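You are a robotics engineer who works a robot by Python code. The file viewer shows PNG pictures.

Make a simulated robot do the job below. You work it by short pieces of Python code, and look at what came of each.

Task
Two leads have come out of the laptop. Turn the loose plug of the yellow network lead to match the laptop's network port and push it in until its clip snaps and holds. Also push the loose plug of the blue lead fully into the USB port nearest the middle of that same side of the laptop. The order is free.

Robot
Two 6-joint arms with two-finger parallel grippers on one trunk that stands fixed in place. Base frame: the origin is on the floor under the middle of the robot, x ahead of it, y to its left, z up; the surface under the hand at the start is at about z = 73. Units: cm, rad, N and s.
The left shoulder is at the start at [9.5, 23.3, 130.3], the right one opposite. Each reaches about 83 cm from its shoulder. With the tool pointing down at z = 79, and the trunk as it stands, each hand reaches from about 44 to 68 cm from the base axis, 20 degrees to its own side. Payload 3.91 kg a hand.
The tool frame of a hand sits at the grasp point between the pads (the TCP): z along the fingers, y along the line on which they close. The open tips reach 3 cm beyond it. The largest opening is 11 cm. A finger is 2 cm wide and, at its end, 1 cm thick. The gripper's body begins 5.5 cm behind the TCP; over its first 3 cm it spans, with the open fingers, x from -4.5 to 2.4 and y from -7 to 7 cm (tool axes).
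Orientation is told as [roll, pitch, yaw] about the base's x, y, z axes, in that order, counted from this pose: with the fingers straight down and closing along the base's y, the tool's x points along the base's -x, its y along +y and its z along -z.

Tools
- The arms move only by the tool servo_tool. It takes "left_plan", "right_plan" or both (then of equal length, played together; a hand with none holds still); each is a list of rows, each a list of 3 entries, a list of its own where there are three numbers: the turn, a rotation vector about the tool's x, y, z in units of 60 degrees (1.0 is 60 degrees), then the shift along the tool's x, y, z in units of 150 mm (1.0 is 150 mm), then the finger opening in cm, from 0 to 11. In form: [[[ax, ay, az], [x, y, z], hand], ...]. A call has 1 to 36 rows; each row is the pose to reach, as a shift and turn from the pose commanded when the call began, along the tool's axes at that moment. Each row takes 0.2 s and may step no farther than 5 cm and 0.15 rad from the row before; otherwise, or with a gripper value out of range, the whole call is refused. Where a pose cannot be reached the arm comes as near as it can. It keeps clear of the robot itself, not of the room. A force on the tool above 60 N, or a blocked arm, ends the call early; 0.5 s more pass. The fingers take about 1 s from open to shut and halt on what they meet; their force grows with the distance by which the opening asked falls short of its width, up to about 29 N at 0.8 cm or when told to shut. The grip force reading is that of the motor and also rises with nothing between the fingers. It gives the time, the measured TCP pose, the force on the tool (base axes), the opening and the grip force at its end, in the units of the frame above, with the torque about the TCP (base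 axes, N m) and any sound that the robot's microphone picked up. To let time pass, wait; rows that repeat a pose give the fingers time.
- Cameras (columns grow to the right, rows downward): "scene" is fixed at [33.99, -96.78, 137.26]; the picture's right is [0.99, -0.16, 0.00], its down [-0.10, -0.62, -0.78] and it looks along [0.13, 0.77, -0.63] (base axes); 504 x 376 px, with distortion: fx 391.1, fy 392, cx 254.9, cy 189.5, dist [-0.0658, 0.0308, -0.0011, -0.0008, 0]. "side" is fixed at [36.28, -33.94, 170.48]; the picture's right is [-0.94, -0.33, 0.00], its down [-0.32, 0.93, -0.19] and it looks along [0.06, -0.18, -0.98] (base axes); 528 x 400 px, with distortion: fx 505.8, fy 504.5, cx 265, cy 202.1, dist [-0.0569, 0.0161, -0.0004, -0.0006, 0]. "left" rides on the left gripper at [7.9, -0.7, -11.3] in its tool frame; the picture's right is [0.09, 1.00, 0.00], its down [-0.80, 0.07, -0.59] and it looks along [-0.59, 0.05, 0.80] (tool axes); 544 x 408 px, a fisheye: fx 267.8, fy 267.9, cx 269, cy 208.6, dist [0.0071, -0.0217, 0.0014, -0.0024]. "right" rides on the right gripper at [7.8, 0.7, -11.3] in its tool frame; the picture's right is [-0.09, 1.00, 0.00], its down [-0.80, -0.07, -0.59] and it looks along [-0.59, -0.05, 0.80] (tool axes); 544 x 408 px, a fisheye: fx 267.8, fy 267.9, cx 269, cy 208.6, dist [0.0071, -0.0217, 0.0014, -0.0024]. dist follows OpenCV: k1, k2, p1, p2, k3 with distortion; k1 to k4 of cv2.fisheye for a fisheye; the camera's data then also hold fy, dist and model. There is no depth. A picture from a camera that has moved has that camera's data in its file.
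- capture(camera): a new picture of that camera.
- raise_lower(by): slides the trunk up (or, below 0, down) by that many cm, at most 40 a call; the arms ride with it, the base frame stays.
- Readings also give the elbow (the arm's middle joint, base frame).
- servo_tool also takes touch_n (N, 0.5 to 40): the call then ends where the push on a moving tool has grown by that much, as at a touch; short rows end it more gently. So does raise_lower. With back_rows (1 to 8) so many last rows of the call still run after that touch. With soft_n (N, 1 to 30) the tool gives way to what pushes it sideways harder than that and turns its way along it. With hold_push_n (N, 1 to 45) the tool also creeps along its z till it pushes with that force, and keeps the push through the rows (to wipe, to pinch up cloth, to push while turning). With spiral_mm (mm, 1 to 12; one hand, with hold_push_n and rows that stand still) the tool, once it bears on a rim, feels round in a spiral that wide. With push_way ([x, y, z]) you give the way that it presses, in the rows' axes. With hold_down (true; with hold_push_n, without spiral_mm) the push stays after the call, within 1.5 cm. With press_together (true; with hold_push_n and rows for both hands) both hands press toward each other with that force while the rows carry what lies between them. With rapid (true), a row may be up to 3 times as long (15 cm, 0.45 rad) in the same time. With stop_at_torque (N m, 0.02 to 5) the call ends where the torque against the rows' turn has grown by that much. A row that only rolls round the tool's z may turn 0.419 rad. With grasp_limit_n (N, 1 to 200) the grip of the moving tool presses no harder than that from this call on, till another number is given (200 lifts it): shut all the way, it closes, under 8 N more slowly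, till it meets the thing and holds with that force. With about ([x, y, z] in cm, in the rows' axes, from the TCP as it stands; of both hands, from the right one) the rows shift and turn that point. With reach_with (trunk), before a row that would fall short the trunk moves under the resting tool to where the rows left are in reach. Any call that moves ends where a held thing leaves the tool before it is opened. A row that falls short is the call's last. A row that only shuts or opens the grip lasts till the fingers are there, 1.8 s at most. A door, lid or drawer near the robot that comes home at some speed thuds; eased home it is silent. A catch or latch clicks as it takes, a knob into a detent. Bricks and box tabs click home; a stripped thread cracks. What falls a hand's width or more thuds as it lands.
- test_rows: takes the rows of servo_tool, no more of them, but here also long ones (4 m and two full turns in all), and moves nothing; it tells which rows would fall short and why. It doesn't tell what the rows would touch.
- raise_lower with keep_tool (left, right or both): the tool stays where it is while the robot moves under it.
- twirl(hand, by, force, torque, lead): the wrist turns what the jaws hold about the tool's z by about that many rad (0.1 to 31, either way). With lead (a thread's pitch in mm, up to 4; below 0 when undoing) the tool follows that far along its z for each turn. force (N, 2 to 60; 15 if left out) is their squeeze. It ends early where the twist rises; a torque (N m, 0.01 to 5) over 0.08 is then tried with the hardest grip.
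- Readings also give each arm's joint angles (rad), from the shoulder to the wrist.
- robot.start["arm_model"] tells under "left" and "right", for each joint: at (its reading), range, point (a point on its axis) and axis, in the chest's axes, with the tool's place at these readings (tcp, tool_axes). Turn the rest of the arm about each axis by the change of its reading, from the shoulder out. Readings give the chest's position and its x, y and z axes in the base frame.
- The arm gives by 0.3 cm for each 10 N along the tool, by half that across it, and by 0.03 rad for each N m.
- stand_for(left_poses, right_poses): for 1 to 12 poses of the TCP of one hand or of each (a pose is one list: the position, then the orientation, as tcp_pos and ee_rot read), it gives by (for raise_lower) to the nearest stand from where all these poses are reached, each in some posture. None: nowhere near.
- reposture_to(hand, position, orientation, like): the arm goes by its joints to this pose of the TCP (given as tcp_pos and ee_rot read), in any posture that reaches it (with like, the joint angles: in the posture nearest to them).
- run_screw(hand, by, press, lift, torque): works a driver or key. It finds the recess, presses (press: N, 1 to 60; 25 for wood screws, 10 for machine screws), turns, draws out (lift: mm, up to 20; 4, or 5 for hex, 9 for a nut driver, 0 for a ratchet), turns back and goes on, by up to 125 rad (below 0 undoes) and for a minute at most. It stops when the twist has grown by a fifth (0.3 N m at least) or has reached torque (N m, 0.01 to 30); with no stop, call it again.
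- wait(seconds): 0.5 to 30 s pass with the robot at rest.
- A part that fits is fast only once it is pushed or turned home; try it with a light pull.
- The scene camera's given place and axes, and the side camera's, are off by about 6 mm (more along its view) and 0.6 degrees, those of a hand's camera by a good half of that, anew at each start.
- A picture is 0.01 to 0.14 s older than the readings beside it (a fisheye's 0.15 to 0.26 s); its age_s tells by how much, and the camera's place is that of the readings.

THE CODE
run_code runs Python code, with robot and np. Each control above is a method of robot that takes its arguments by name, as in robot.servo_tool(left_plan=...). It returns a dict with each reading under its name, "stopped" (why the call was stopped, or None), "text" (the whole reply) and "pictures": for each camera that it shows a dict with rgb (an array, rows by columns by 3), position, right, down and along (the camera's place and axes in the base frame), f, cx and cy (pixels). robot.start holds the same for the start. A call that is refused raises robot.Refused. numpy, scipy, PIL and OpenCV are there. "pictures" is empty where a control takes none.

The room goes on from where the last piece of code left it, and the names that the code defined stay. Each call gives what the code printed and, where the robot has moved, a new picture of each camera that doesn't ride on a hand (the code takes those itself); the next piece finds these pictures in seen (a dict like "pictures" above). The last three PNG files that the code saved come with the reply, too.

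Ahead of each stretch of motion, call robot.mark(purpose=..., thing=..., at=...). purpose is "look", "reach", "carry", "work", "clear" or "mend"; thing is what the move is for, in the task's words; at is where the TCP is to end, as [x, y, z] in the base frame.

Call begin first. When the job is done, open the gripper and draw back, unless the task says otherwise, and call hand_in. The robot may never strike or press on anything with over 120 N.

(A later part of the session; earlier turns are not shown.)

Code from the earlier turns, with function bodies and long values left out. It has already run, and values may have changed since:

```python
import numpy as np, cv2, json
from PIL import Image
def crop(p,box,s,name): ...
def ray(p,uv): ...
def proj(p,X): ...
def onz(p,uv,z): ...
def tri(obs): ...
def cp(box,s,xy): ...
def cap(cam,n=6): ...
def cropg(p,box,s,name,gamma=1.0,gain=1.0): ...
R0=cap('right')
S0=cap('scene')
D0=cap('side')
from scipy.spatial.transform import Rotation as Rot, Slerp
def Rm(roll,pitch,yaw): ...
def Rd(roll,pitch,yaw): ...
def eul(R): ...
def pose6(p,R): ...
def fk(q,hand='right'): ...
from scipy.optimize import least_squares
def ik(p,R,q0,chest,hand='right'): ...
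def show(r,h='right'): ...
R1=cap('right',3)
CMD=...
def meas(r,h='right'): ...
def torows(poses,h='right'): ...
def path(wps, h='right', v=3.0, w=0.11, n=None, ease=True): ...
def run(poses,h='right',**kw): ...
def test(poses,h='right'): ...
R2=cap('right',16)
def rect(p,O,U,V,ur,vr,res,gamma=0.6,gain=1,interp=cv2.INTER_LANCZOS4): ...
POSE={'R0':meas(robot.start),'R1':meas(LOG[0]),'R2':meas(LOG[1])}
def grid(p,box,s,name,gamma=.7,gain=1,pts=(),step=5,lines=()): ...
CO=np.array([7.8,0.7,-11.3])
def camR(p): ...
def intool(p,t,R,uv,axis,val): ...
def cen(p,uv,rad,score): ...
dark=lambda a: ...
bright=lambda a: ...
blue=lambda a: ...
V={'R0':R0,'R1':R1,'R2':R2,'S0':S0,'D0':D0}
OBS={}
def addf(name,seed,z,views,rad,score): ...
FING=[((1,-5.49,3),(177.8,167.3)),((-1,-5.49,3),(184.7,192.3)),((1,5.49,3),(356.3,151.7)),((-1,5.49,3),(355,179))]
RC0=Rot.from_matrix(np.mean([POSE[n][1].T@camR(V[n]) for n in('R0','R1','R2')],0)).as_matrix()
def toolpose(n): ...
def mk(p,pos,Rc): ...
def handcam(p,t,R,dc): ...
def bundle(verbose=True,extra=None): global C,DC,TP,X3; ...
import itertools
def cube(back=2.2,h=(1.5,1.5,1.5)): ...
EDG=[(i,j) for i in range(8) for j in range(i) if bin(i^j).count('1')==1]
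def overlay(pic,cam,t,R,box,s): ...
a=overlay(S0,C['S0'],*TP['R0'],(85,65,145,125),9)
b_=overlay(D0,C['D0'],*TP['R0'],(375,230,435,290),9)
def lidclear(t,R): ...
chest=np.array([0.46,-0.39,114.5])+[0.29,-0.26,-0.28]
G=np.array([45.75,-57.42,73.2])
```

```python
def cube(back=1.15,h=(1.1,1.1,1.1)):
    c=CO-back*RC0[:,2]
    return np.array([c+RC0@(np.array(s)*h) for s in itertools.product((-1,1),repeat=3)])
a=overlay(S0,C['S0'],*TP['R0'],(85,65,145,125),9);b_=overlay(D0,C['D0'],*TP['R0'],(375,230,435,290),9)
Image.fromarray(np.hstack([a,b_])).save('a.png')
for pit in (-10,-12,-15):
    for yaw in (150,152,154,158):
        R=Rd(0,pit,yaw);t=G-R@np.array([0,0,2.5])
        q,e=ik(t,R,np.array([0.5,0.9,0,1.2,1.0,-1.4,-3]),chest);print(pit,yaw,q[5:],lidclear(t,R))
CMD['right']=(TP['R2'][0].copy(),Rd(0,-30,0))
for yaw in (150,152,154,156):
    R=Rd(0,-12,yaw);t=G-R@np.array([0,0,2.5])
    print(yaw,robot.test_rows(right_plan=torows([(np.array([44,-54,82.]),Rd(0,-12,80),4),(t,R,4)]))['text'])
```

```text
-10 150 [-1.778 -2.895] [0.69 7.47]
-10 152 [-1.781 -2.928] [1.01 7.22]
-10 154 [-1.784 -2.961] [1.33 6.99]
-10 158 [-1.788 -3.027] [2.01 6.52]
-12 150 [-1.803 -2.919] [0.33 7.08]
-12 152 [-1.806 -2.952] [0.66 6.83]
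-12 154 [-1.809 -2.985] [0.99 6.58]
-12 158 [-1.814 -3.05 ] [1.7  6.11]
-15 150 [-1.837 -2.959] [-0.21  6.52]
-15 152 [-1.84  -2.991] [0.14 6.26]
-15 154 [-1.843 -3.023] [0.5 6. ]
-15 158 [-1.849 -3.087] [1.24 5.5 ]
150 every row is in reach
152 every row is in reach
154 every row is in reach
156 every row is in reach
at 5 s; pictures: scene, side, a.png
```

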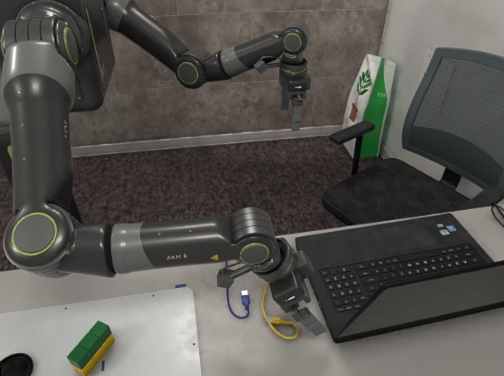

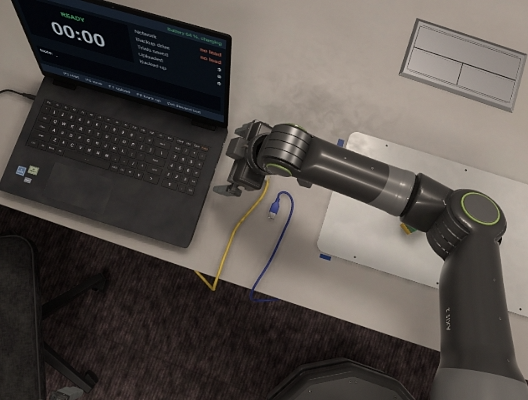

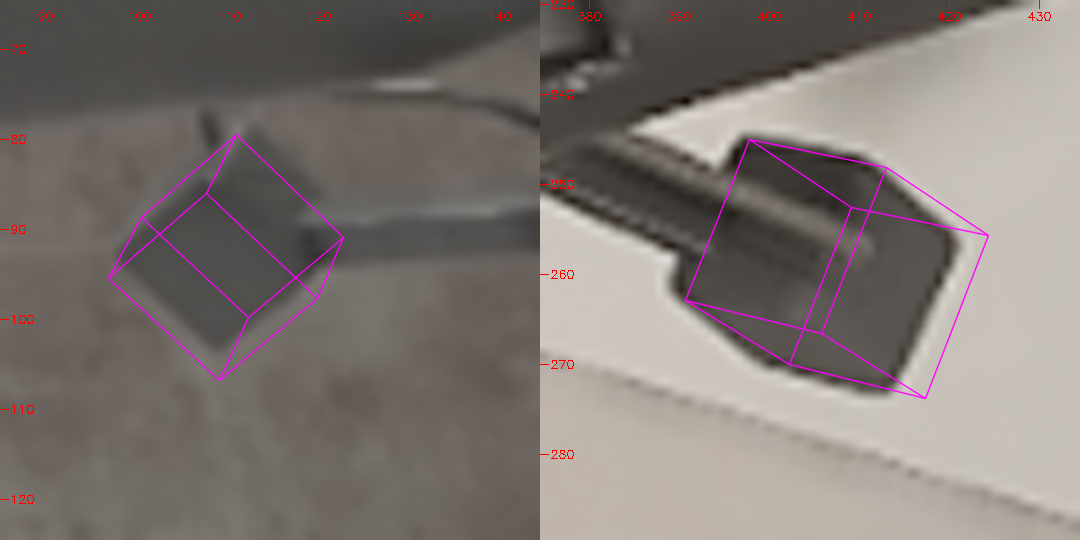

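```python
for yaw in (158,160,162,166):
    R=Rd(0,-12,yaw);t=G-R@np.array([0,0,2.5])
    print(yaw,robot.test_rows(right_plan=torows([(np.array([44,-54,82.]),Rd(0,-12,80),4),(t,R,4)]))['text'])
CMD['right']=(TP['R2'][0].copy(),Rd(0,-30,0))
pl=path([((46,-55.3,79.8),Rd(0,-20,35),8),((43.6,-55,79.5),Rd(0,-14,90),4.5)],w=0.115)
print([tuple(lidclear(p,R)) for p,R,g in pl]);test(pl)
robot.mark(purpose='reach',thing='loose plug of the yellow network lead',at=[46.2,-57.6,75.7])
r=run(pl)
def handshot(name,r,n=6):
    p=cap('right',n);V[name]=p;POSE[name]=meas(r);t,R=toolpose(name);TP[name]=(t,R);C[name]=handcam(p,t,R,DC)
    print(name,'pose',t,np.degrees(eul(R)),'cmd',CMD['right'][0],np.degrees(eul(CMD['right'][1])));return p
R3=handshot('R3',r)
cropg(R3,(0,0,544,408),2,'a.png',0.8)
u=proj(C['R3'],(45,-57.2,73.3)).astype(int);print(u)
grid(R3,(u[0]-50,u[1]-35,u[0]+50,u[1]+35),11,'b.png',0.9,1.2,step=10)
```

```text
158 right hand would fall short: row 2 (row 2: joint 6 at its end (1 is at the shoulder); short by 0.3 cm and 0.052 rad; another posture of the arm reaches the last pose; with reach_with the robot looks for a place from which the rows are in reach)
160 right hand would fall short: row 2 (row 2: joint 6 at its end (1 is at the shoulder); short by 0.5 cm and 0.07 rad; another posture of the arm reaches the last pose; with reach_with the robot looks for a place from which the rows are in reach)
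162 right hand would fall short: row 2 (row 2: joint 6 at its end (1 is at the shoulder); short by 0.7 cm and 0.105 rad; another posture of the arm reaches the last pose; with reach_with the robot looks for a place from which the rows are in reach)
166 right hand would fall short: row 2 (row 2: joint 6 at its end (1 is at the shoulder); short by 1.0 cm and 0.157 rad; another posture of the arm reaches the last pose; with reach_with the robot looks for a place from which the rows are in reach)
[(np.float64(18.61), np.float64(6.11)), (np.float64(18.68), np.float64(6.22)), (np.float64(18.74), np.float64(6.42)), (np.float64(18.71), np.float64(6.67)), (np.float64(18.55), np.float64(6.93)), (np.float64(18.22), np.float64(7.19)), (np.float64(17.73), np.float64(7.42)), (np.float64(17.15), np.float64(7.69)), (np.float64(16.57), np.float64(7.87)), (np.float64(15.94), np.float64(7.98)), (np.float64(15.25), np.float64(7.92)), (np.float64(14.5), np.float64(7.79)), (np.float64(13.69), np.float64(7.72)), (np.float64(12.83), np.float64(7.74)), (np.float64(11.91), np.float64(7.83)), (np.float64(11.08), np.float64(7.97)), (np.float64(10.54), np.float64(8.08)), (np.float64(10.35), np.float64(8.12))]
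18 every row is in reach
t 9.9 stopped None
 pos [43.59, -55.06, 79.46] rot [ -0.06 -14.04  89.9 ] F [-0.5, 0.0, -0.2] M [0.01, -0.01, 0.04] w 4.52 g 0.1
 q [0.18, 1.038, 0.0, 1.353, 1.264, -1.66, -1.696] chest [0.49, -0.39, 114.5]
  ["right joints allow a turn about the tool's z of: [4.712, -1.222]"]
R3 pose [ 43.663 -55.089  79.468] [ -0.078 -14.051  89.928] cmd [ 43.6 -55.   79.5] [  0. -14.  90.]
[241 106]
at 10 s; pictures: scene, side, a.png, b.png
```

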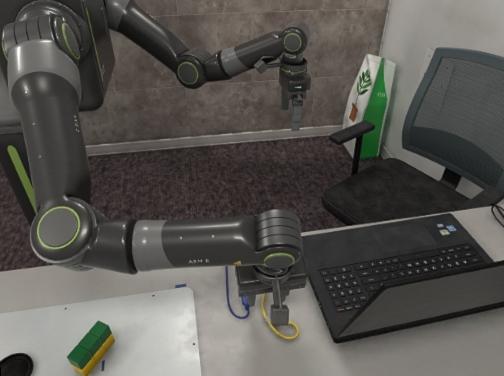

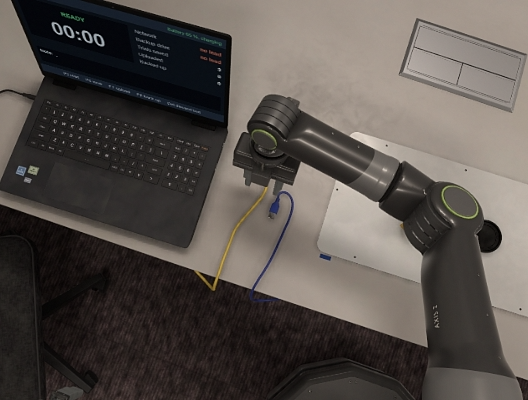

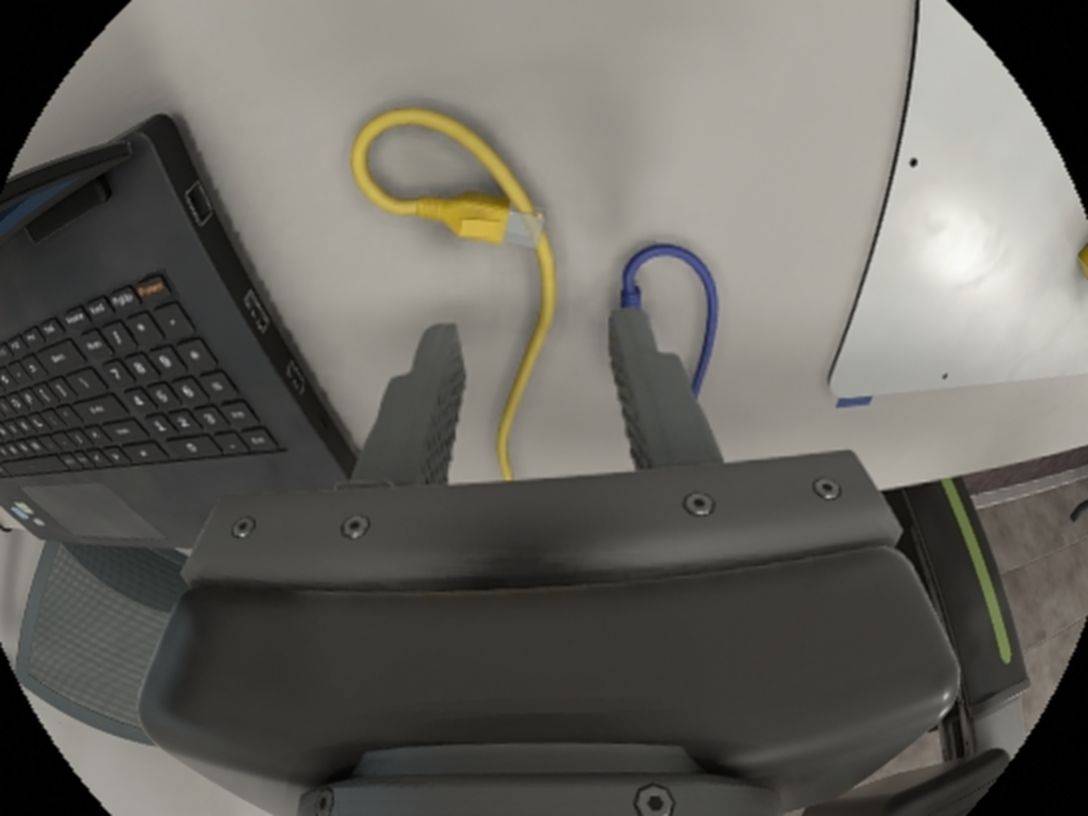

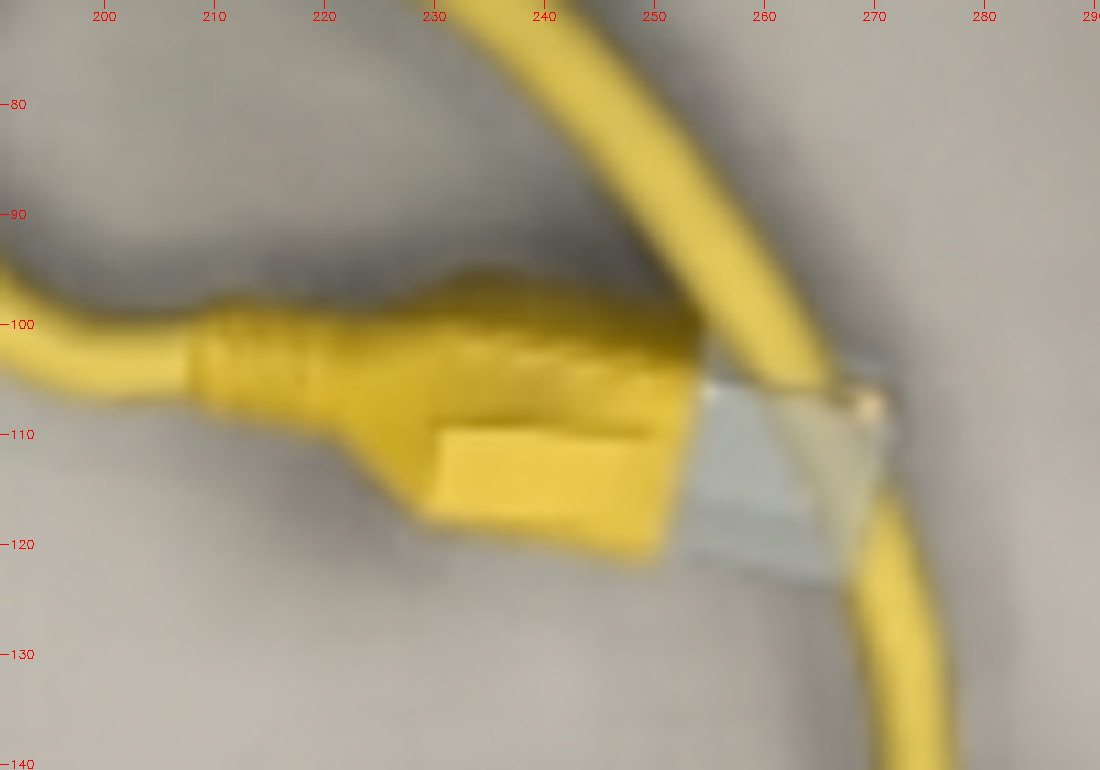

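```python
grid(R3,(60,50,170,215),6,'a.png',0.5,1.3,step=10)
a=grid(R3,(85,85,115,118),20,None,0.5,1.5,step=5);b_=grid(R3,(115,140,145,173),20,None,0.5,1.5,step=5)
Image.fromarray(np.hstack([a,b_])).save('b.png')
for k in X3:
    print(k,proj(C['R3'],X3[k]))
grid(R3,(55,130,145,235),10,'c.png',0.5,1.3,step=10,pts=[proj(C['R3'],X3[k]) for k in X3])
for n,a2,a3 in [('nose TL',(220+205/12-.5,10+160/12-.5),(271.8,107.3)),('nose TR',(220+503/12-.5,10+207/12-.5),(268.3,123.3)),('nose rear TL',(220+163/12-.5,10+388/12-.5),(254.8,105.2)),('clip rear L',(220+165/12-.5,10+735/12-.5),(230.3,109.5)),('clip rear R',(220+300/12-.5,10+755/12-.5),(228.8,117.3)),('neck',(220+197/12-.5,10+865/12-.5),(207.5,103))]:
    print(n,tri([(C['R2'],a2),(C['R3'],a3)]))
```

```text
tape1 [427.616 201.404]
tape2 [444.36  -41.595]
dot1 [473.063 189.852]
dot2 [455.704  79.845]
dot3 [523.8  -15.98]
orange [ 73.316 143.425]
minus [ 83.977 159.755]
star [ 68.702 162.476]
plus [ 95.361 176.487]
eq [106.543 192.114]
ent [117.33  205.925]
nine [ 80.89 179.55]
zero [ 94.014 222.326]
nose TL (array([ 43.104, -57.246,  73.878]), [array([-0.6, -0.7]), array([-0.5,  0.5])])
nose TR (array([ 43.414, -56.159,  73.991]), [array([-0.6, -0.6]), array([-0.4,  0.5])])
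nose rear TL (array([ 44.109, -57.551,  73.959]), [array([-0.5, -0.5]), array([-0.4,  0.4])])
clip rear L (array([ 45.524, -57.738,  74.494]), [array([-0.3, -0.3]), array([-0.2,  0.3])])
clip rear R (array([ 45.71 , -57.207,  74.497]), [array([-0.3, -0.4]), array([-0.3,  0.3])])
neck (array([ 47.056, -57.884,  73.496]), [array([-0.3, -0.3]), array([-0.2,  0.3])])
at 10 s; pictures: a.png, b.png, c.png
```

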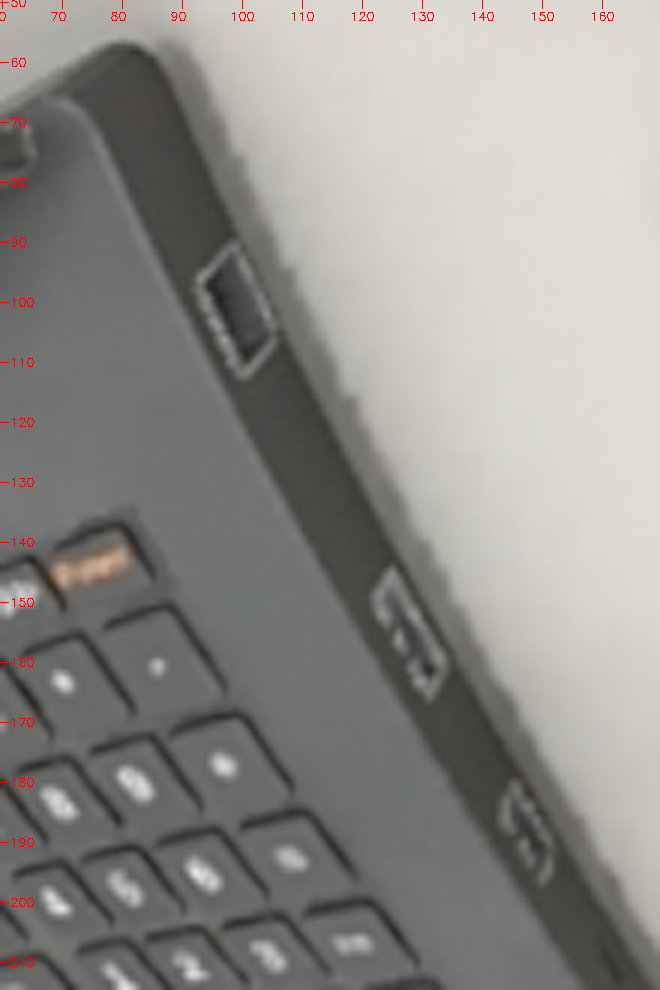

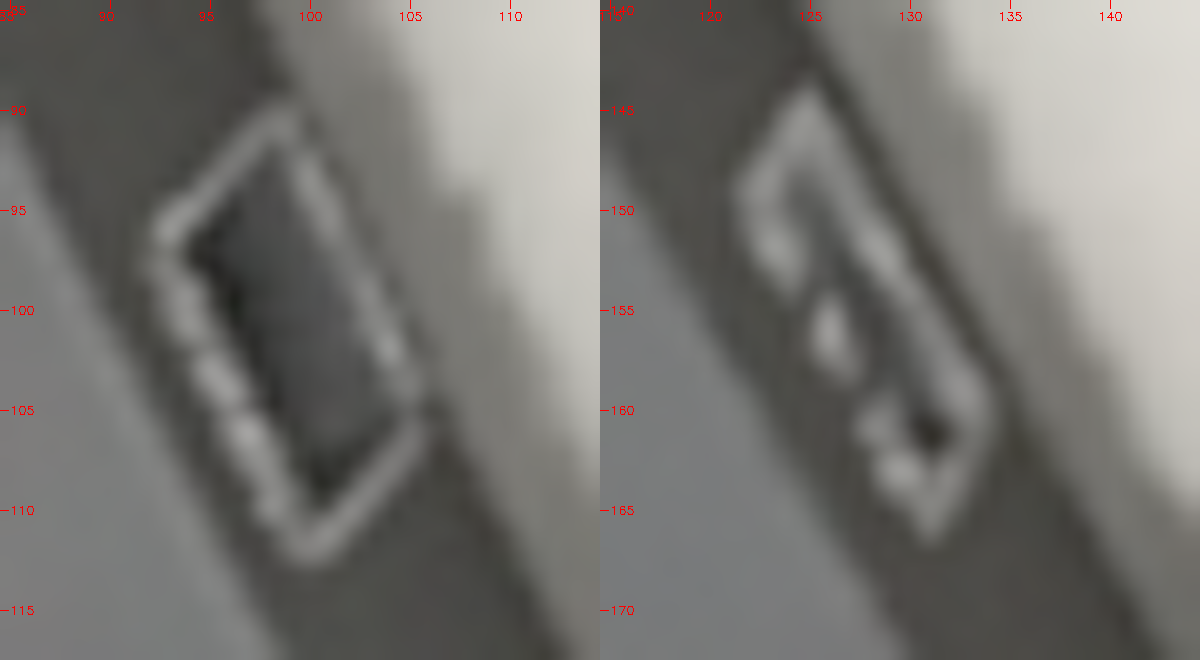

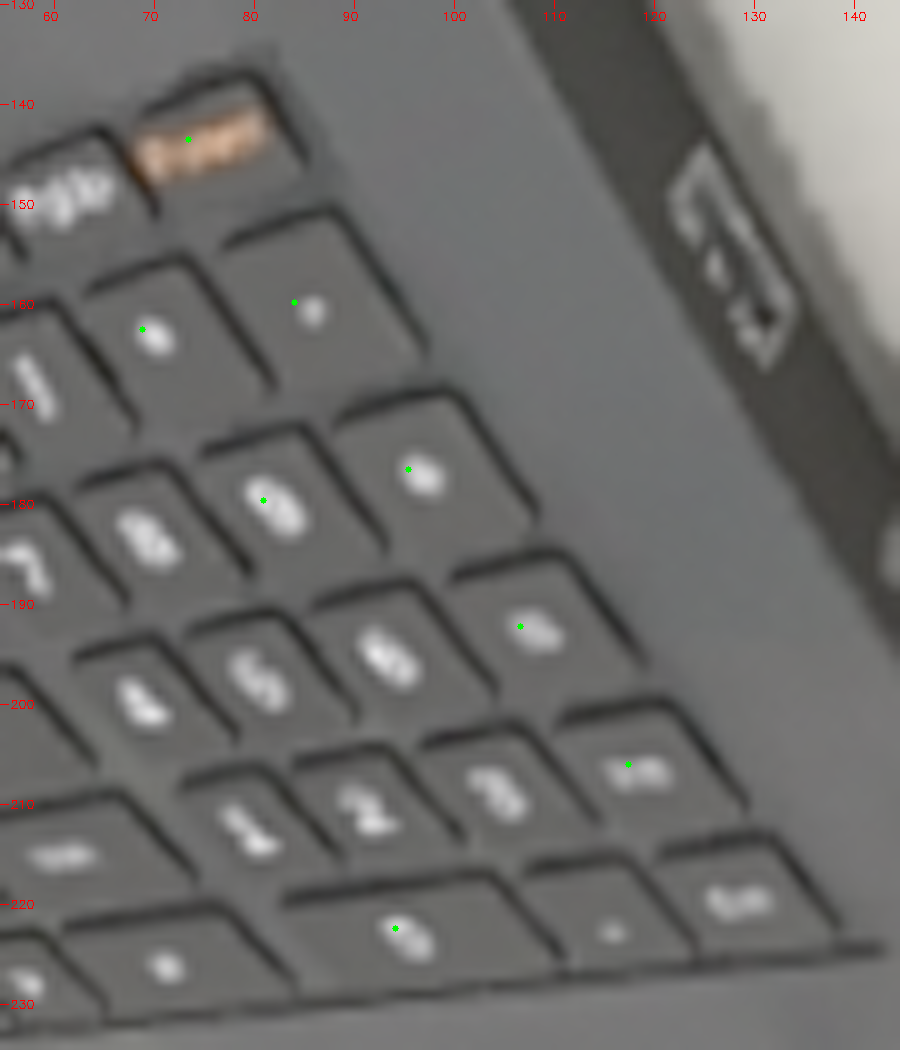

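```python
for k,uv in dict(orange=(74.8,144),minus=(85.8,160.7),star=(70,163.2),plus=(96.8,177.1),eq=(108.1,192.7),ent=(118.4,206.9),nine=(82.2,180.2),zero=(95.3,223.2)).items(): OBS[k]['R3']=uv
for k in ('dot1','dot2'): OBS[k]['R3']=cen(R3,{'dot1':(472.3,188),'dot2':(456.5,80.7)}[k],4,dark);print(OBS[k]['R3'])
OBS['dot2'].pop('D0');OBS['dot2'].pop('S0')
OBS['rjc']={'R2':(222.7,163.5),'R3':(99.2,101.2)}
OBS['hdmic']={'R2':(284.8,155.6),'R3':(127.8,154.9)}
OBS['usbc']={'R2':(332.8,151.6),'R3':(147.2,188.2)}
for n,a2,a3 in [('noseTL',(220+205/12-.5,10+160/12-.5),(271.8,107.3)),('noseTR',(220+503/12-.5,10+207/12-.5),(268.3,123.3)),('noseRL',(220+163/12-.5,10+388/12-.5),(254.8,105.2)),('clipL',(220+165/12-.5,10+735/12-.5),(230.3,109.5)),('clipR',(220+300/12-.5,10+755/12-.5),(228.8,117.3)),('neck',(220+197/12-.5,10+865/12-.5),(207.5,103))]:
    OBS[n]={'R2':a2,'R3':a3}
OBS['noseTL']['D0']=(269.8,175.5);OBS['noseTR']['D0']=(266,180)
bundle()
a=rect(C['R3'],(45,-57.3,73.5),(1,0,0),(0,1,0),(-4,6),(-5,4),0.015,0.9)
b_=rect(C['R2'],(45,-57.3,73.5),(1,0,0),(0,1,0),(-4,6),(-5,4),0.015,0.9)
Image.fromarray(np.hstack([a,b_])).save('a.png')
```

```text
[472.061 187.771]
[456.309  80.79 ]
dc [ 0.001  0.009 -0.064] [-0.354  0.012  0.02 ] cost 12.124117845569174 194
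R0 [-0.027  0.023  0.001] [ 0.048  0.005 -0.042]
R1 [ 0.031 -0.021  0.023] [-0.039 -0.017  0.004]
R2 [-0.035 -0.013 -0.025] [0.001 0.016 0.018]
S0 [ 0.248  0.197 -0.38 ] [-0.063 -0.295 -0.165]
D0 [-0.154 -0.212 -0.259] [-0.128  0.058  0.172]
R3 [0.03  0.011 0.005] [-0.006  0.002  0.026]
tape1 [ 27.854 -45.823  72.814] {'R0': (0.0, -0.4), 'R1': (-0.0, 0.2), 'S0': (0.1, 0.0)}
tape2 [ 32.173 -68.404  72.843] {'R0': (0.1, -0.1), 'R1': (-0.2, -0.0), 'D0': (-0.2, -0.0)}
dot1 [ 22.566 -47.667  73.191] {'R0': (0.1, -0.1), 'R1': (0.0, 0.1), 'S0': (0.0, 0.1), 'R3': (0.1, -0.0)}
dot2 [ 29.893 -59.227  73.181] {'R1': (-0.0, 0.1), 'R0': (0.1, -0.1), 'R3': (0.0, -0.0)}
dot3 [ 23.248 -71.308  73.063] {'R0': (0.2, -0.2), 'R1': (-0.2, 0.0), 'D0': (-0.2, -0.2)}
orange [ 56.951 -57.963  75.253] {'R2': (0.1, -0.0), 'S0': (-0.1, 0.0), 'D0': (0.1, -0.3), 'R0': (0.1, 0.2), 'R3': (0.0, -0.1)}
minus [ 56.858 -56.342  75.262] {'R2': (0.1, 0.1), 'S0': (-0.2, -0.0), 'D0': (0.0, 0.1), 'R3': (-0.1, -0.2)}
star [ 58.572 -56.442  75.254] {'R2': (-0.0, 0.1), 'S0': (-0.0, -0.1), 'D0': (-0.1, 0.0), 'R3': (0.0, -0.1)}
plus [ 56.782 -54.609  75.279] {'R2': (0.1, -0.1), 'S0': (-0.0, 0.0), 'D0': (-0.0, -0.2), 'R0': (-0.0, 0.1), 'R3': (0.0, 0.0)}
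eq [ 56.724 -52.789  75.264] {'R2': (0.2, -0.1), 'S0': (0.0, 0.2), 'D0': (0.0, 0.0), 'R0': (-0.3, 0.2), 'R3': (-0.0, 0.1)}
ent [ 56.663 -50.989  75.246] {'R2': (-0.1, 0.1), 'S0': (0.1, -0.2), 'D0': (-0.1, 0.1), 'R0': (-0.0, 0.1), 'R3': (0.3, -0.1)}
nine [ 58.497 -54.541  75.249] {'R2': (-0.1, 0.0), 'S0': (-0.1, -0.1), 'D0': (-0.1, 0.0), 'R3': (0.0, 0.0)}
zero [ 60.823 -49.007  75.243] {'R2': (0.1, -0.0), 'S0': (0.2, 0.1), 'D0': (0.1, -0.1), 'R3': (0.0, 0.0)}
rjc [ 53.952 -60.103  74.321] {'R2': (-0.3, -0.4), 'R3': (-0.2, 0.4)}
hdmic [ 53.764 -55.385  74.274] {'R2': (-0.0, -0.0), 'R3': (-0.0, 0.0)}
usbc [ 53.672 -51.786  74.25 ] {'R2': (-0.0, -0.0), 'R3': (-0.0, 0.0)}
noseTL [ 43.115 -57.255  73.851] {'R2': (-0.2, -0.1), 'R3': (-0.1, 0.1), 'D0': (0.0, 0.3)}
noseTR [ 43.434 -56.16   73.953] {'R2': (-0.1, -0.0), 'R3': (-0.2, 0.1), 'D0': (0.4, 0.3)}
noseRL [ 44.122 -57.562  73.928] {'R2': (-0.0, -0.0), 'R3': (-0.1, 0.1)}
clipL [ 45.544 -57.754  74.464] {'R2': (0.1, 0.1), 'R3': (0.1, -0.1)}
clipR [ 45.733 -57.22   74.465] {'R2': (0.0, 0.1), 'R3': (0.1, -0.1)}
neck [ 47.081 -57.899  73.458] {'R2': (0.0, 0.1), 'R3': (0.0, -0.1)}
[[ 0.298 -0.952]
 [ 1.211  0.732]
 [ 0.198 -0.32 ]
 [-0.844  0.709]]
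at 10 s; pictures: a.png
```

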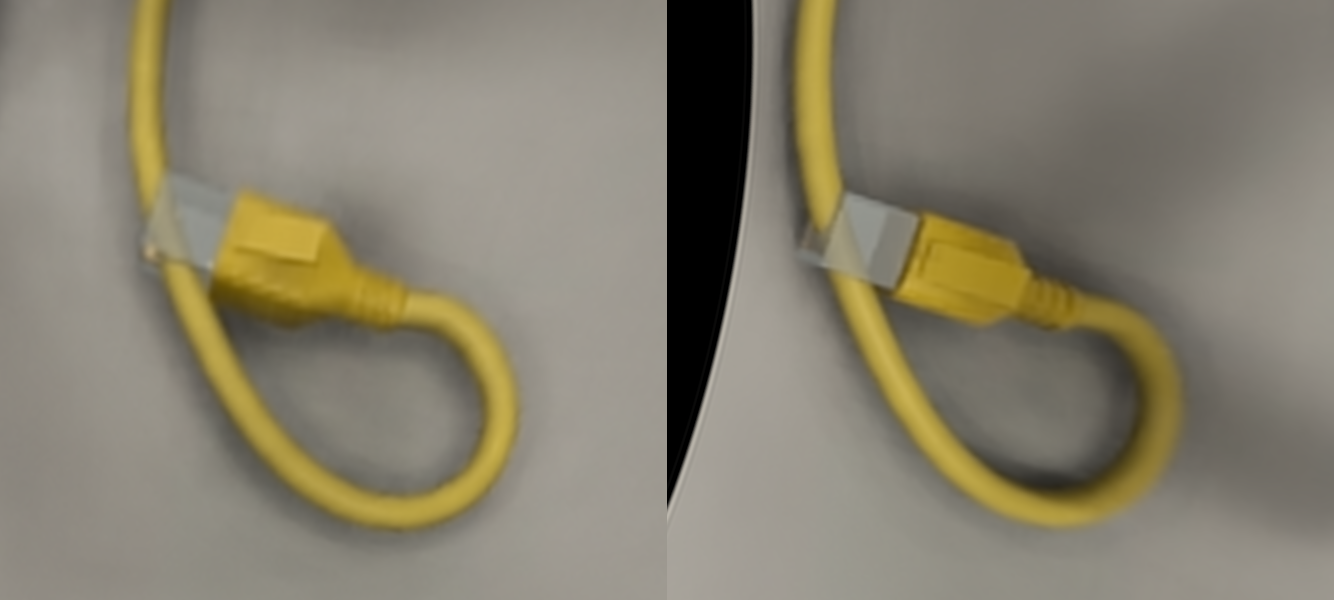

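```python
print('lid top front corner',tri([(C['S0'],(384.5,282)),(C['D0'],(231,36))])[0],'display corner',tri([(C['R2'],(181.3,211.3)),(C['D0'],(223.7,122.5))])[0],'lid foot',tri([(C['R2'],(186.3,188.7)),(C['D0'],(226.5,127.5)),(C['R3'],(65,72))]))
ZT=72.85
tipY=np.array([43.275,-56.71,0]);hd=np.radians(162.6);fw=np.array([np.cos(hd),np.sin(hd),0])
Rg=Rd(0,-11,155);hf=np.array([np.cos(np.radians(155)),np.sin(np.radians(155)),0])
tipc=tipY-2.0*fw-0.4*hf+[0,0,ZT+0.1+0.19]
tg=tipc-Rg@np.array([0,0,3.]);print('grasp TCP',tg,lidclear(tg,Rg))
im=rect(C['R3'],(45,-57.3,73.13),(1,0,0),(0,1,0),(-4,6),(-5,4),0.01,0.9).copy()
def foot(t,R,w,col):
    for sg in(1,-1):
        Q=np.array([t+R@np.array([x,sg*(w/2+y),3]) for x,y in((1,0),(1,1),(-1,1),(-1,0))])
        cv2.polylines(im,[np.stack([(Q[:,0]-41)/.01,(-53.3-Q[:,1])/.01],1).astype(np.int32)],True,col,1)
foot(tg,Rg,2.2,(255,0,0));foot(tg-0.9*fw,Rg,2.2,(0,0,255))
Image.fromarray(im).save('c.png')
pre=tg-0.9*fw+[0,0,1.8]
pl=path([((44.2,-54.6,79.3),Rd(0,-12,125),3.2),((45.6,-56.0,78.8),Rd(0,-11,150),2.3),(pre,Rg,2.2)],w=0.11,v=1.5)
print(np.array([lidclear(p,R) for p,R,g in pl]).T,lidclear(tg-0.9*fw,Rg));test(pl)
```

```text
lid top front corner [ 54.465 -70.246  99.189] display corner [ 54.719 -63.383  77.694] lid foot (array([ 54.257, -63.137,  75.952]), [array([-2.2, -1.1]), array([-0.3, -0.1]), array([-0. ,  2.6])])
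grasp TCP [ 46.065 -57.719  76.085] [1.37 6.79]
[[10.14  9.47  8.26  6.97  5.74  4.64  3.8   3.41  3.23  2.81  2.79  3.03
   2.41  1.83  1.63]
 [ 8.2   8.44  8.87  9.35  9.86 10.4  10.96 11.5  11.77 10.71  9.57  8.4
   7.19  6.32  6.03]] [1.08 5.91]
15 every row is in reach
at 10 s; pictures: scene, side, c.png
```

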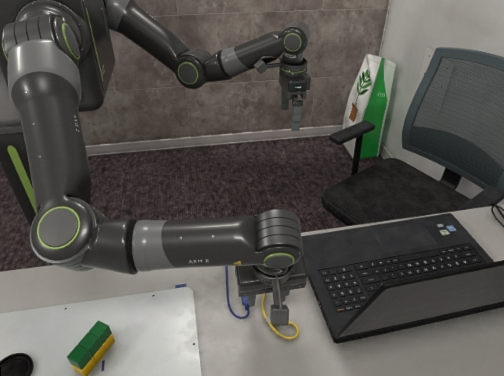

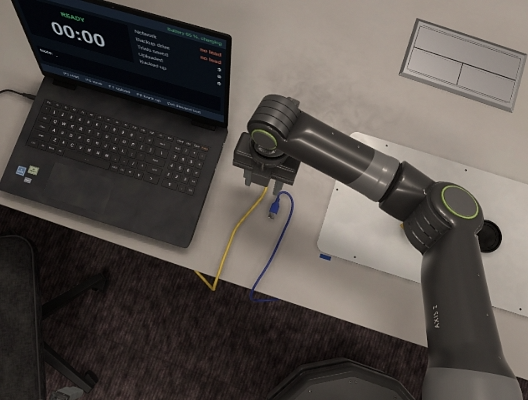

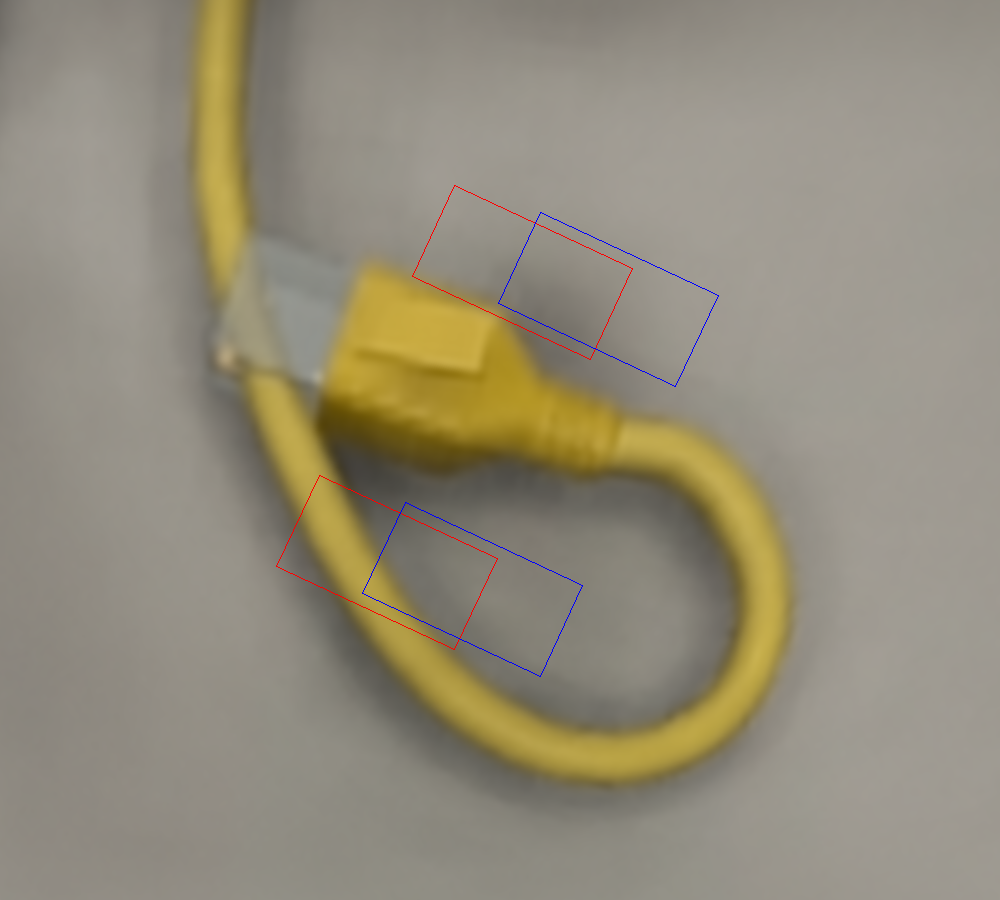

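```python
pre=tg-1.3*fw+[0,0,1.8]
pl=path([((44.2,-54.6,79.3),Rd(0,-12,125),3.2),((45.8,-56.1,78.8),Rd(0,-11,150),2.2),(pre,Rg,2.0)],w=0.11,v=1.5)
print(np.array([lidclear(p,R) for p,R,g in pl])[:,0].min(),lidclear(tg-1.3*fw,Rg))
r=run(pl)
R4=handshot('R4',r)
cropg(R4,(0,0,544,408),2,'a.png',0.8)
grid(R4,(215,120,335,230),9,'b.png',0.9,1.2,step=10,pts=[proj(C['R4'],X3[k]) for k in ('noseTL','noseTR','noseRL','clipL','clipR','neck')])
```

```text
1.5 [0.96 5.51]
t 13.4 stopped None
 pos [47.4, -58.1, 77.91] rot [ -0.06 -10.83 154.99] F [1.0, -0.6, 0.4] M [0.01, 0.01, 0.01] w 2.01 g 0.0
 q [0.45, 0.881, 0.0, 1.04, 0.829, -1.836, -2.993] chest [0.49, -0.45, 114.44]
  ["right joints allow a turn about the tool's z of: [5.934, 0.0]"]
R4 pose [ 47.407 -58.077  77.898] [ -0.077 -10.942 154.984] cmd [ 47.305 -58.108  77.885] [  0. -11. 155.]
at 13 s; pictures: scene, side, a.png, b.png
```

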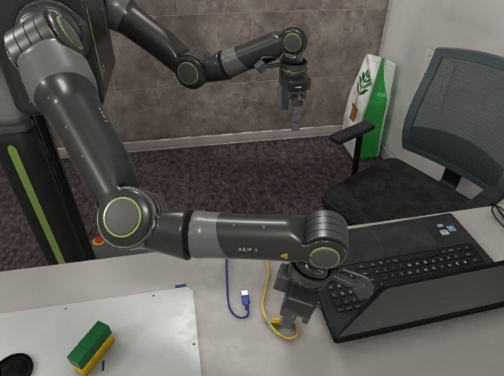

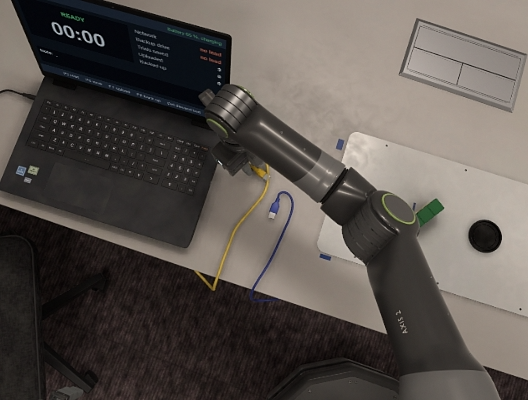

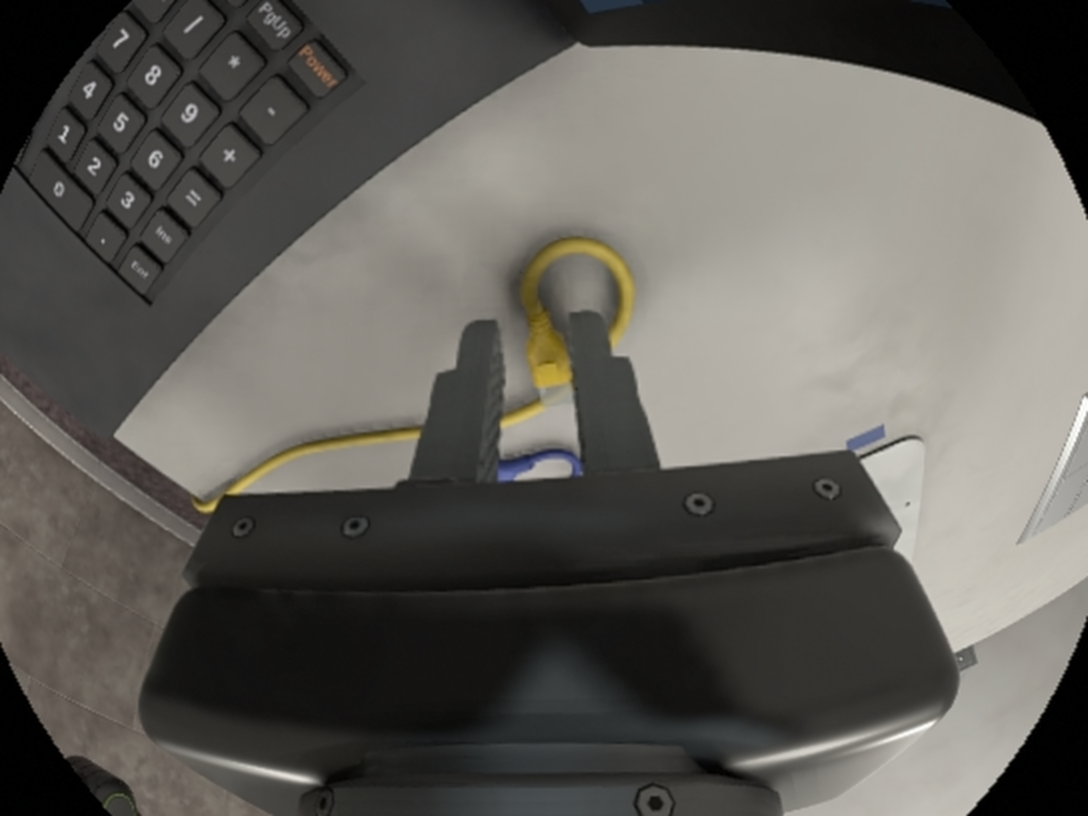

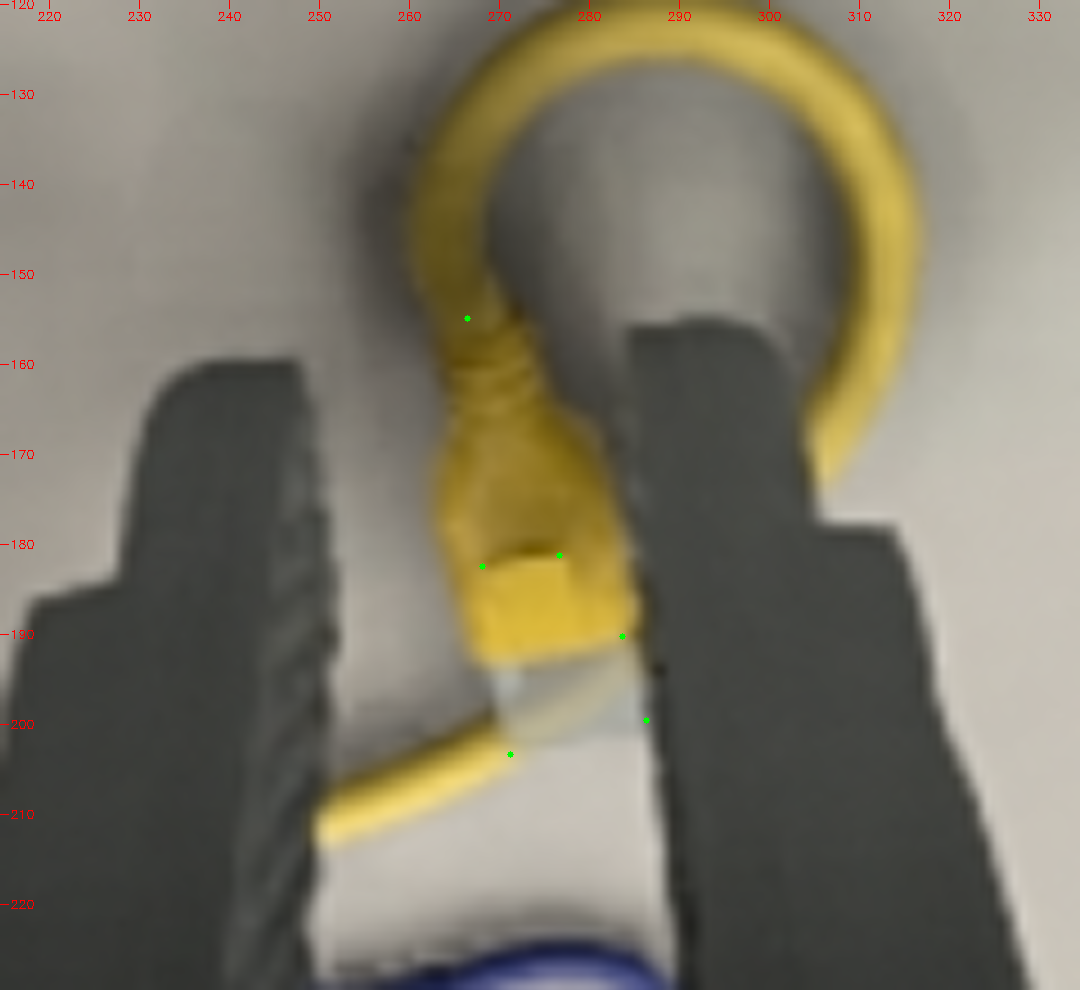

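```python
for k,uv in dict(minus=(135.5,55.5),star=(117,31),plus=(114.7,77.3),eq=(96.7,98.5),ent=(81.5,117),nine=(94.7,56),zero=(29.3,94.5)).items():
    OBS[k]['R4']=cen(R4,uv,6,bright)
OBS['orange']['R4']=cen(R4,(158.5,33.3),13,lambda a:a[...,0]-a[...,2])
OBS['clipR']['R4']=(268.3,182.3);OBS['clipL']['R4']=(277.6,181.0);OBS['noseTR']['R4']=(271.3,202.7)
FING=[((1,-5.53,3),(177.8,167.3)),((-1,-5.53,3),(184.7,192.3)),((1,5.53,3),(356.3,151.7)),((-1,5.53,3),(355,179)),((1,-1.07,3),(247.8,159.6)),((1,1.07,3),(284.3,155.8))]
bundle()
print(TP['R4'][0],np.degrees(eul(TP['R4'][1])))
```

```text
dc [ 0.031  0.016 -0.111] [-0.324  0.029  0.004] cost 12.673262407781227 226
R0 [-0.024  0.027  0.004] [ 0.052 -0.001 -0.033]
R1 [ 0.031 -0.021  0.022] [-0.039 -0.017  0.006]
R2 [-0.023 -0.026 -0.022] [-0.004  0.018  0.011]
S0 [ 0.256  0.12  -0.288] [-0.073 -0.298 -0.137]
D0 [-0.157 -0.17  -0.113] [-0.137  0.062  0.166]
R3 [ 0.017  0.012 -0.012] [-0.007  0.009  0.025]
R4 [-0.002  0.008  0.01 ] [ 0.007 -0.006  0.001]
tape1 [ 27.828 -45.835  72.794] {'R0': (0.0, -0.4), 'R1': (-0.0, 0.2), 'S0': (0.1, 0.0)}
tape2 [ 32.149 -68.418  72.888] {'R0': (0.1, -0.1), 'R1': (-0.1, 0.0), 'D0': (-0.2, -0.0)}
dot1 [ 22.528 -47.686  73.176] {'R0': (0.0, -0.1), 'R1': (0.0, 0.1), 'S0': (0.0, 0.1), 'R3': (0.1, 0.0)}
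dot2 [ 29.872 -59.266  73.181] {'R1': (-0.0, 0.1), 'R0': (0.0, -0.1), 'R3': (-0.0, -0.0)}
dot3 [ 23.221 -71.317  73.123] {'R0': (0.3, -0.2), 'R1': (-0.2, 0.0), 'D0': (-0.2, -0.2)}
orange [ 56.972 -57.982  75.245] {'R2': (0.2, -0.0), 'S0': (-0.2, 0.0), 'D0': (0.1, -0.4), 'R0': (0.1, 0.2), 'R3': (0.0, -0.0), 'R4': (0.0, -0.0)}
minus [ 56.896 -56.348  75.245] {'R2': (0.2, 0.1), 'S0': (-0.2, -0.1), 'D0': (-0.1, 0.1), 'R3': (-0.1, -0.1), 'R4': (0.1, -0.0)}
star [ 58.597 -56.46   75.244] {'R2': (-0.1, 0.1), 'S0': (-0.1, -0.1), 'D0': (-0.1, 0.0), 'R3': (0.1, -0.1), 'R4': (-0.0, 0.0)}
plus [ 56.823 -54.616  75.255] {'R2': (0.1, -0.1), 'S0': (0.1, 0.0), 'D0': (-0.1, -0.2), 'R0': (0.0, 0.1), 'R3': (-0.0, -0.0), 'R4': (0.1, 0.1)}
eq [ 56.752 -52.798  75.243] {'R2': (0.1, -0.2), 'S0': (0.1, 0.2), 'D0': (0.0, 0.0), 'R0': (-0.3, 0.2), 'R3': (-0.0, -0.0), 'R4': (-0.1, 0.1)}
ent [ 56.697 -50.985  75.225] {'R2': (-0.1, 0.1), 'S0': (0.2, -0.2), 'D0': (-0.2, 0.1), 'R0': (0.0, 0.1), 'R3': (0.2, -0.1), 'R4': (0.1, 0.0)}
nine [ 58.515 -54.558  75.24 ] {'R2': (-0.2, -0.0), 'S0': (-0.1, -0.0), 'D0': (-0.1, -0.0), 'R3': (0.1, -0.0), 'R4': (-0.1, 0.0)}
zero [ 60.836 -49.01   75.237] {'R2': (0.1, 0.0), 'S0': (0.2, 0.1), 'D0': (0.2, -0.1), 'R3': (0.1, 0.0), 'R4': (-0.1, -0.1)}
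rjc [ 53.969 -60.132  74.308] {'R2': (-0.3, -0.4), 'R3': (-0.2, 0.4)}
hdmic [ 53.784 -55.397  74.254] {'R2': (-0.0, -0.0), 'R3': (-0.0, 0.0)}
usbc [ 53.694 -51.784  74.227] {'R2': (-0.0, -0.0), 'R3': (-0.0, 0.0)}
noseTL [ 43.102 -57.274  73.822] {'R2': (-0.1, -0.1), 'R3': (-0.1, 0.1), 'D0': (0.1, 0.3)}
noseTR [ 43.431 -56.17   73.906] {'R2': (0.0, -0.1), 'R3': (-0.3, 0.0), 'D0': (0.4, 0.3), 'R4': (0.1, 0.1)}
noseRL [ 44.113 -57.582  73.902] {'R2': (-0.0, -0.0), 'R3': (-0.0, 0.0)}
clipL [ 45.529 -57.784  74.456] {'R2': (-0.1, 0.2), 'R3': (0.2, -0.2), 'R4': (-0.4, 0.0)}
clipR [ 45.728 -57.234  74.447] {'R2': (0.1, 0.1), 'R3': (0.1, 0.0), 'R4': (0.2, -0.1)}
neck [ 47.081 -57.92   73.433] {'R2': (0.1, 0.1), 'R3': (0.1, -0.1)}
[[ 0.046 -0.77 ]
 [ 0.936  0.81 ]
 [ 0.567 -0.095]
 [-0.498  0.829]
 [ 0.211 -0.748]
 [-0.377  0.036]]
[ 47.405 -58.07   77.908] [ -0.086 -10.94  154.987]
at 13 s; pictures: none, as the robot has not moved
```

```python
CMD['right']=(TP['R4'][0].copy(),Rg)
tg=tg+[0,-0.015,-0.03]
pl=path([(tg-1.25*fw+[0,0,0.35],Rg,2.0),(tg-0.9*fw+[0,0,0.02],Rg,2.0),(tg,Rg,2.0)],v=0.55)
test(pl)
robot.mark(purpose='reach',thing='loose plug of the yellow network lead',at=[float(x) for x in tg.round(1)])
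r=run(pl,touch_n=4)
R5=handshot('R5',r)
grid(R5,(215,105,335,215),9,'b.png',0.9,1.2,step=10,pts=[proj(C['R5'],X3[k]) for k in ('noseTL','noseTR','noseRL','clipL','clipR','neck')])
```

```text
8 every row is in reach
t 15.3 stopped stopped in row 7 (right hand): the force on the tool changed by as much as was asked; the commanded pose now lies on the row's line, as far along as the tool got
 pos [46.83, -57.8, 76.08] rot [ -0.06 -10.89 154.87] F [-0.6, 1.3, 1.3] M [0.0, 0.0, -0.01] w 2.02 g 0.1
 q [0.429, 0.862, 0.0, 1.026, 0.815, -1.803, -3.0] chest [0.45, -0.4, 114.44]
  ["right joints allow a turn about the tool's z of: [5.934, 0.0]", "stopped in row 7 (right hand): the force on the tool changed by as much as was asked; the commanded pose now lies on the row's line, as far along as the tool got"]
R5 pose [ 46.878 -57.866  76.116] [ -0.071 -10.928 154.926] cmd [ 46.83 -57.8   76.08] [ -0.057 -10.886 154.87 ]
at 15 s; pictures: scene, side, b.png
```

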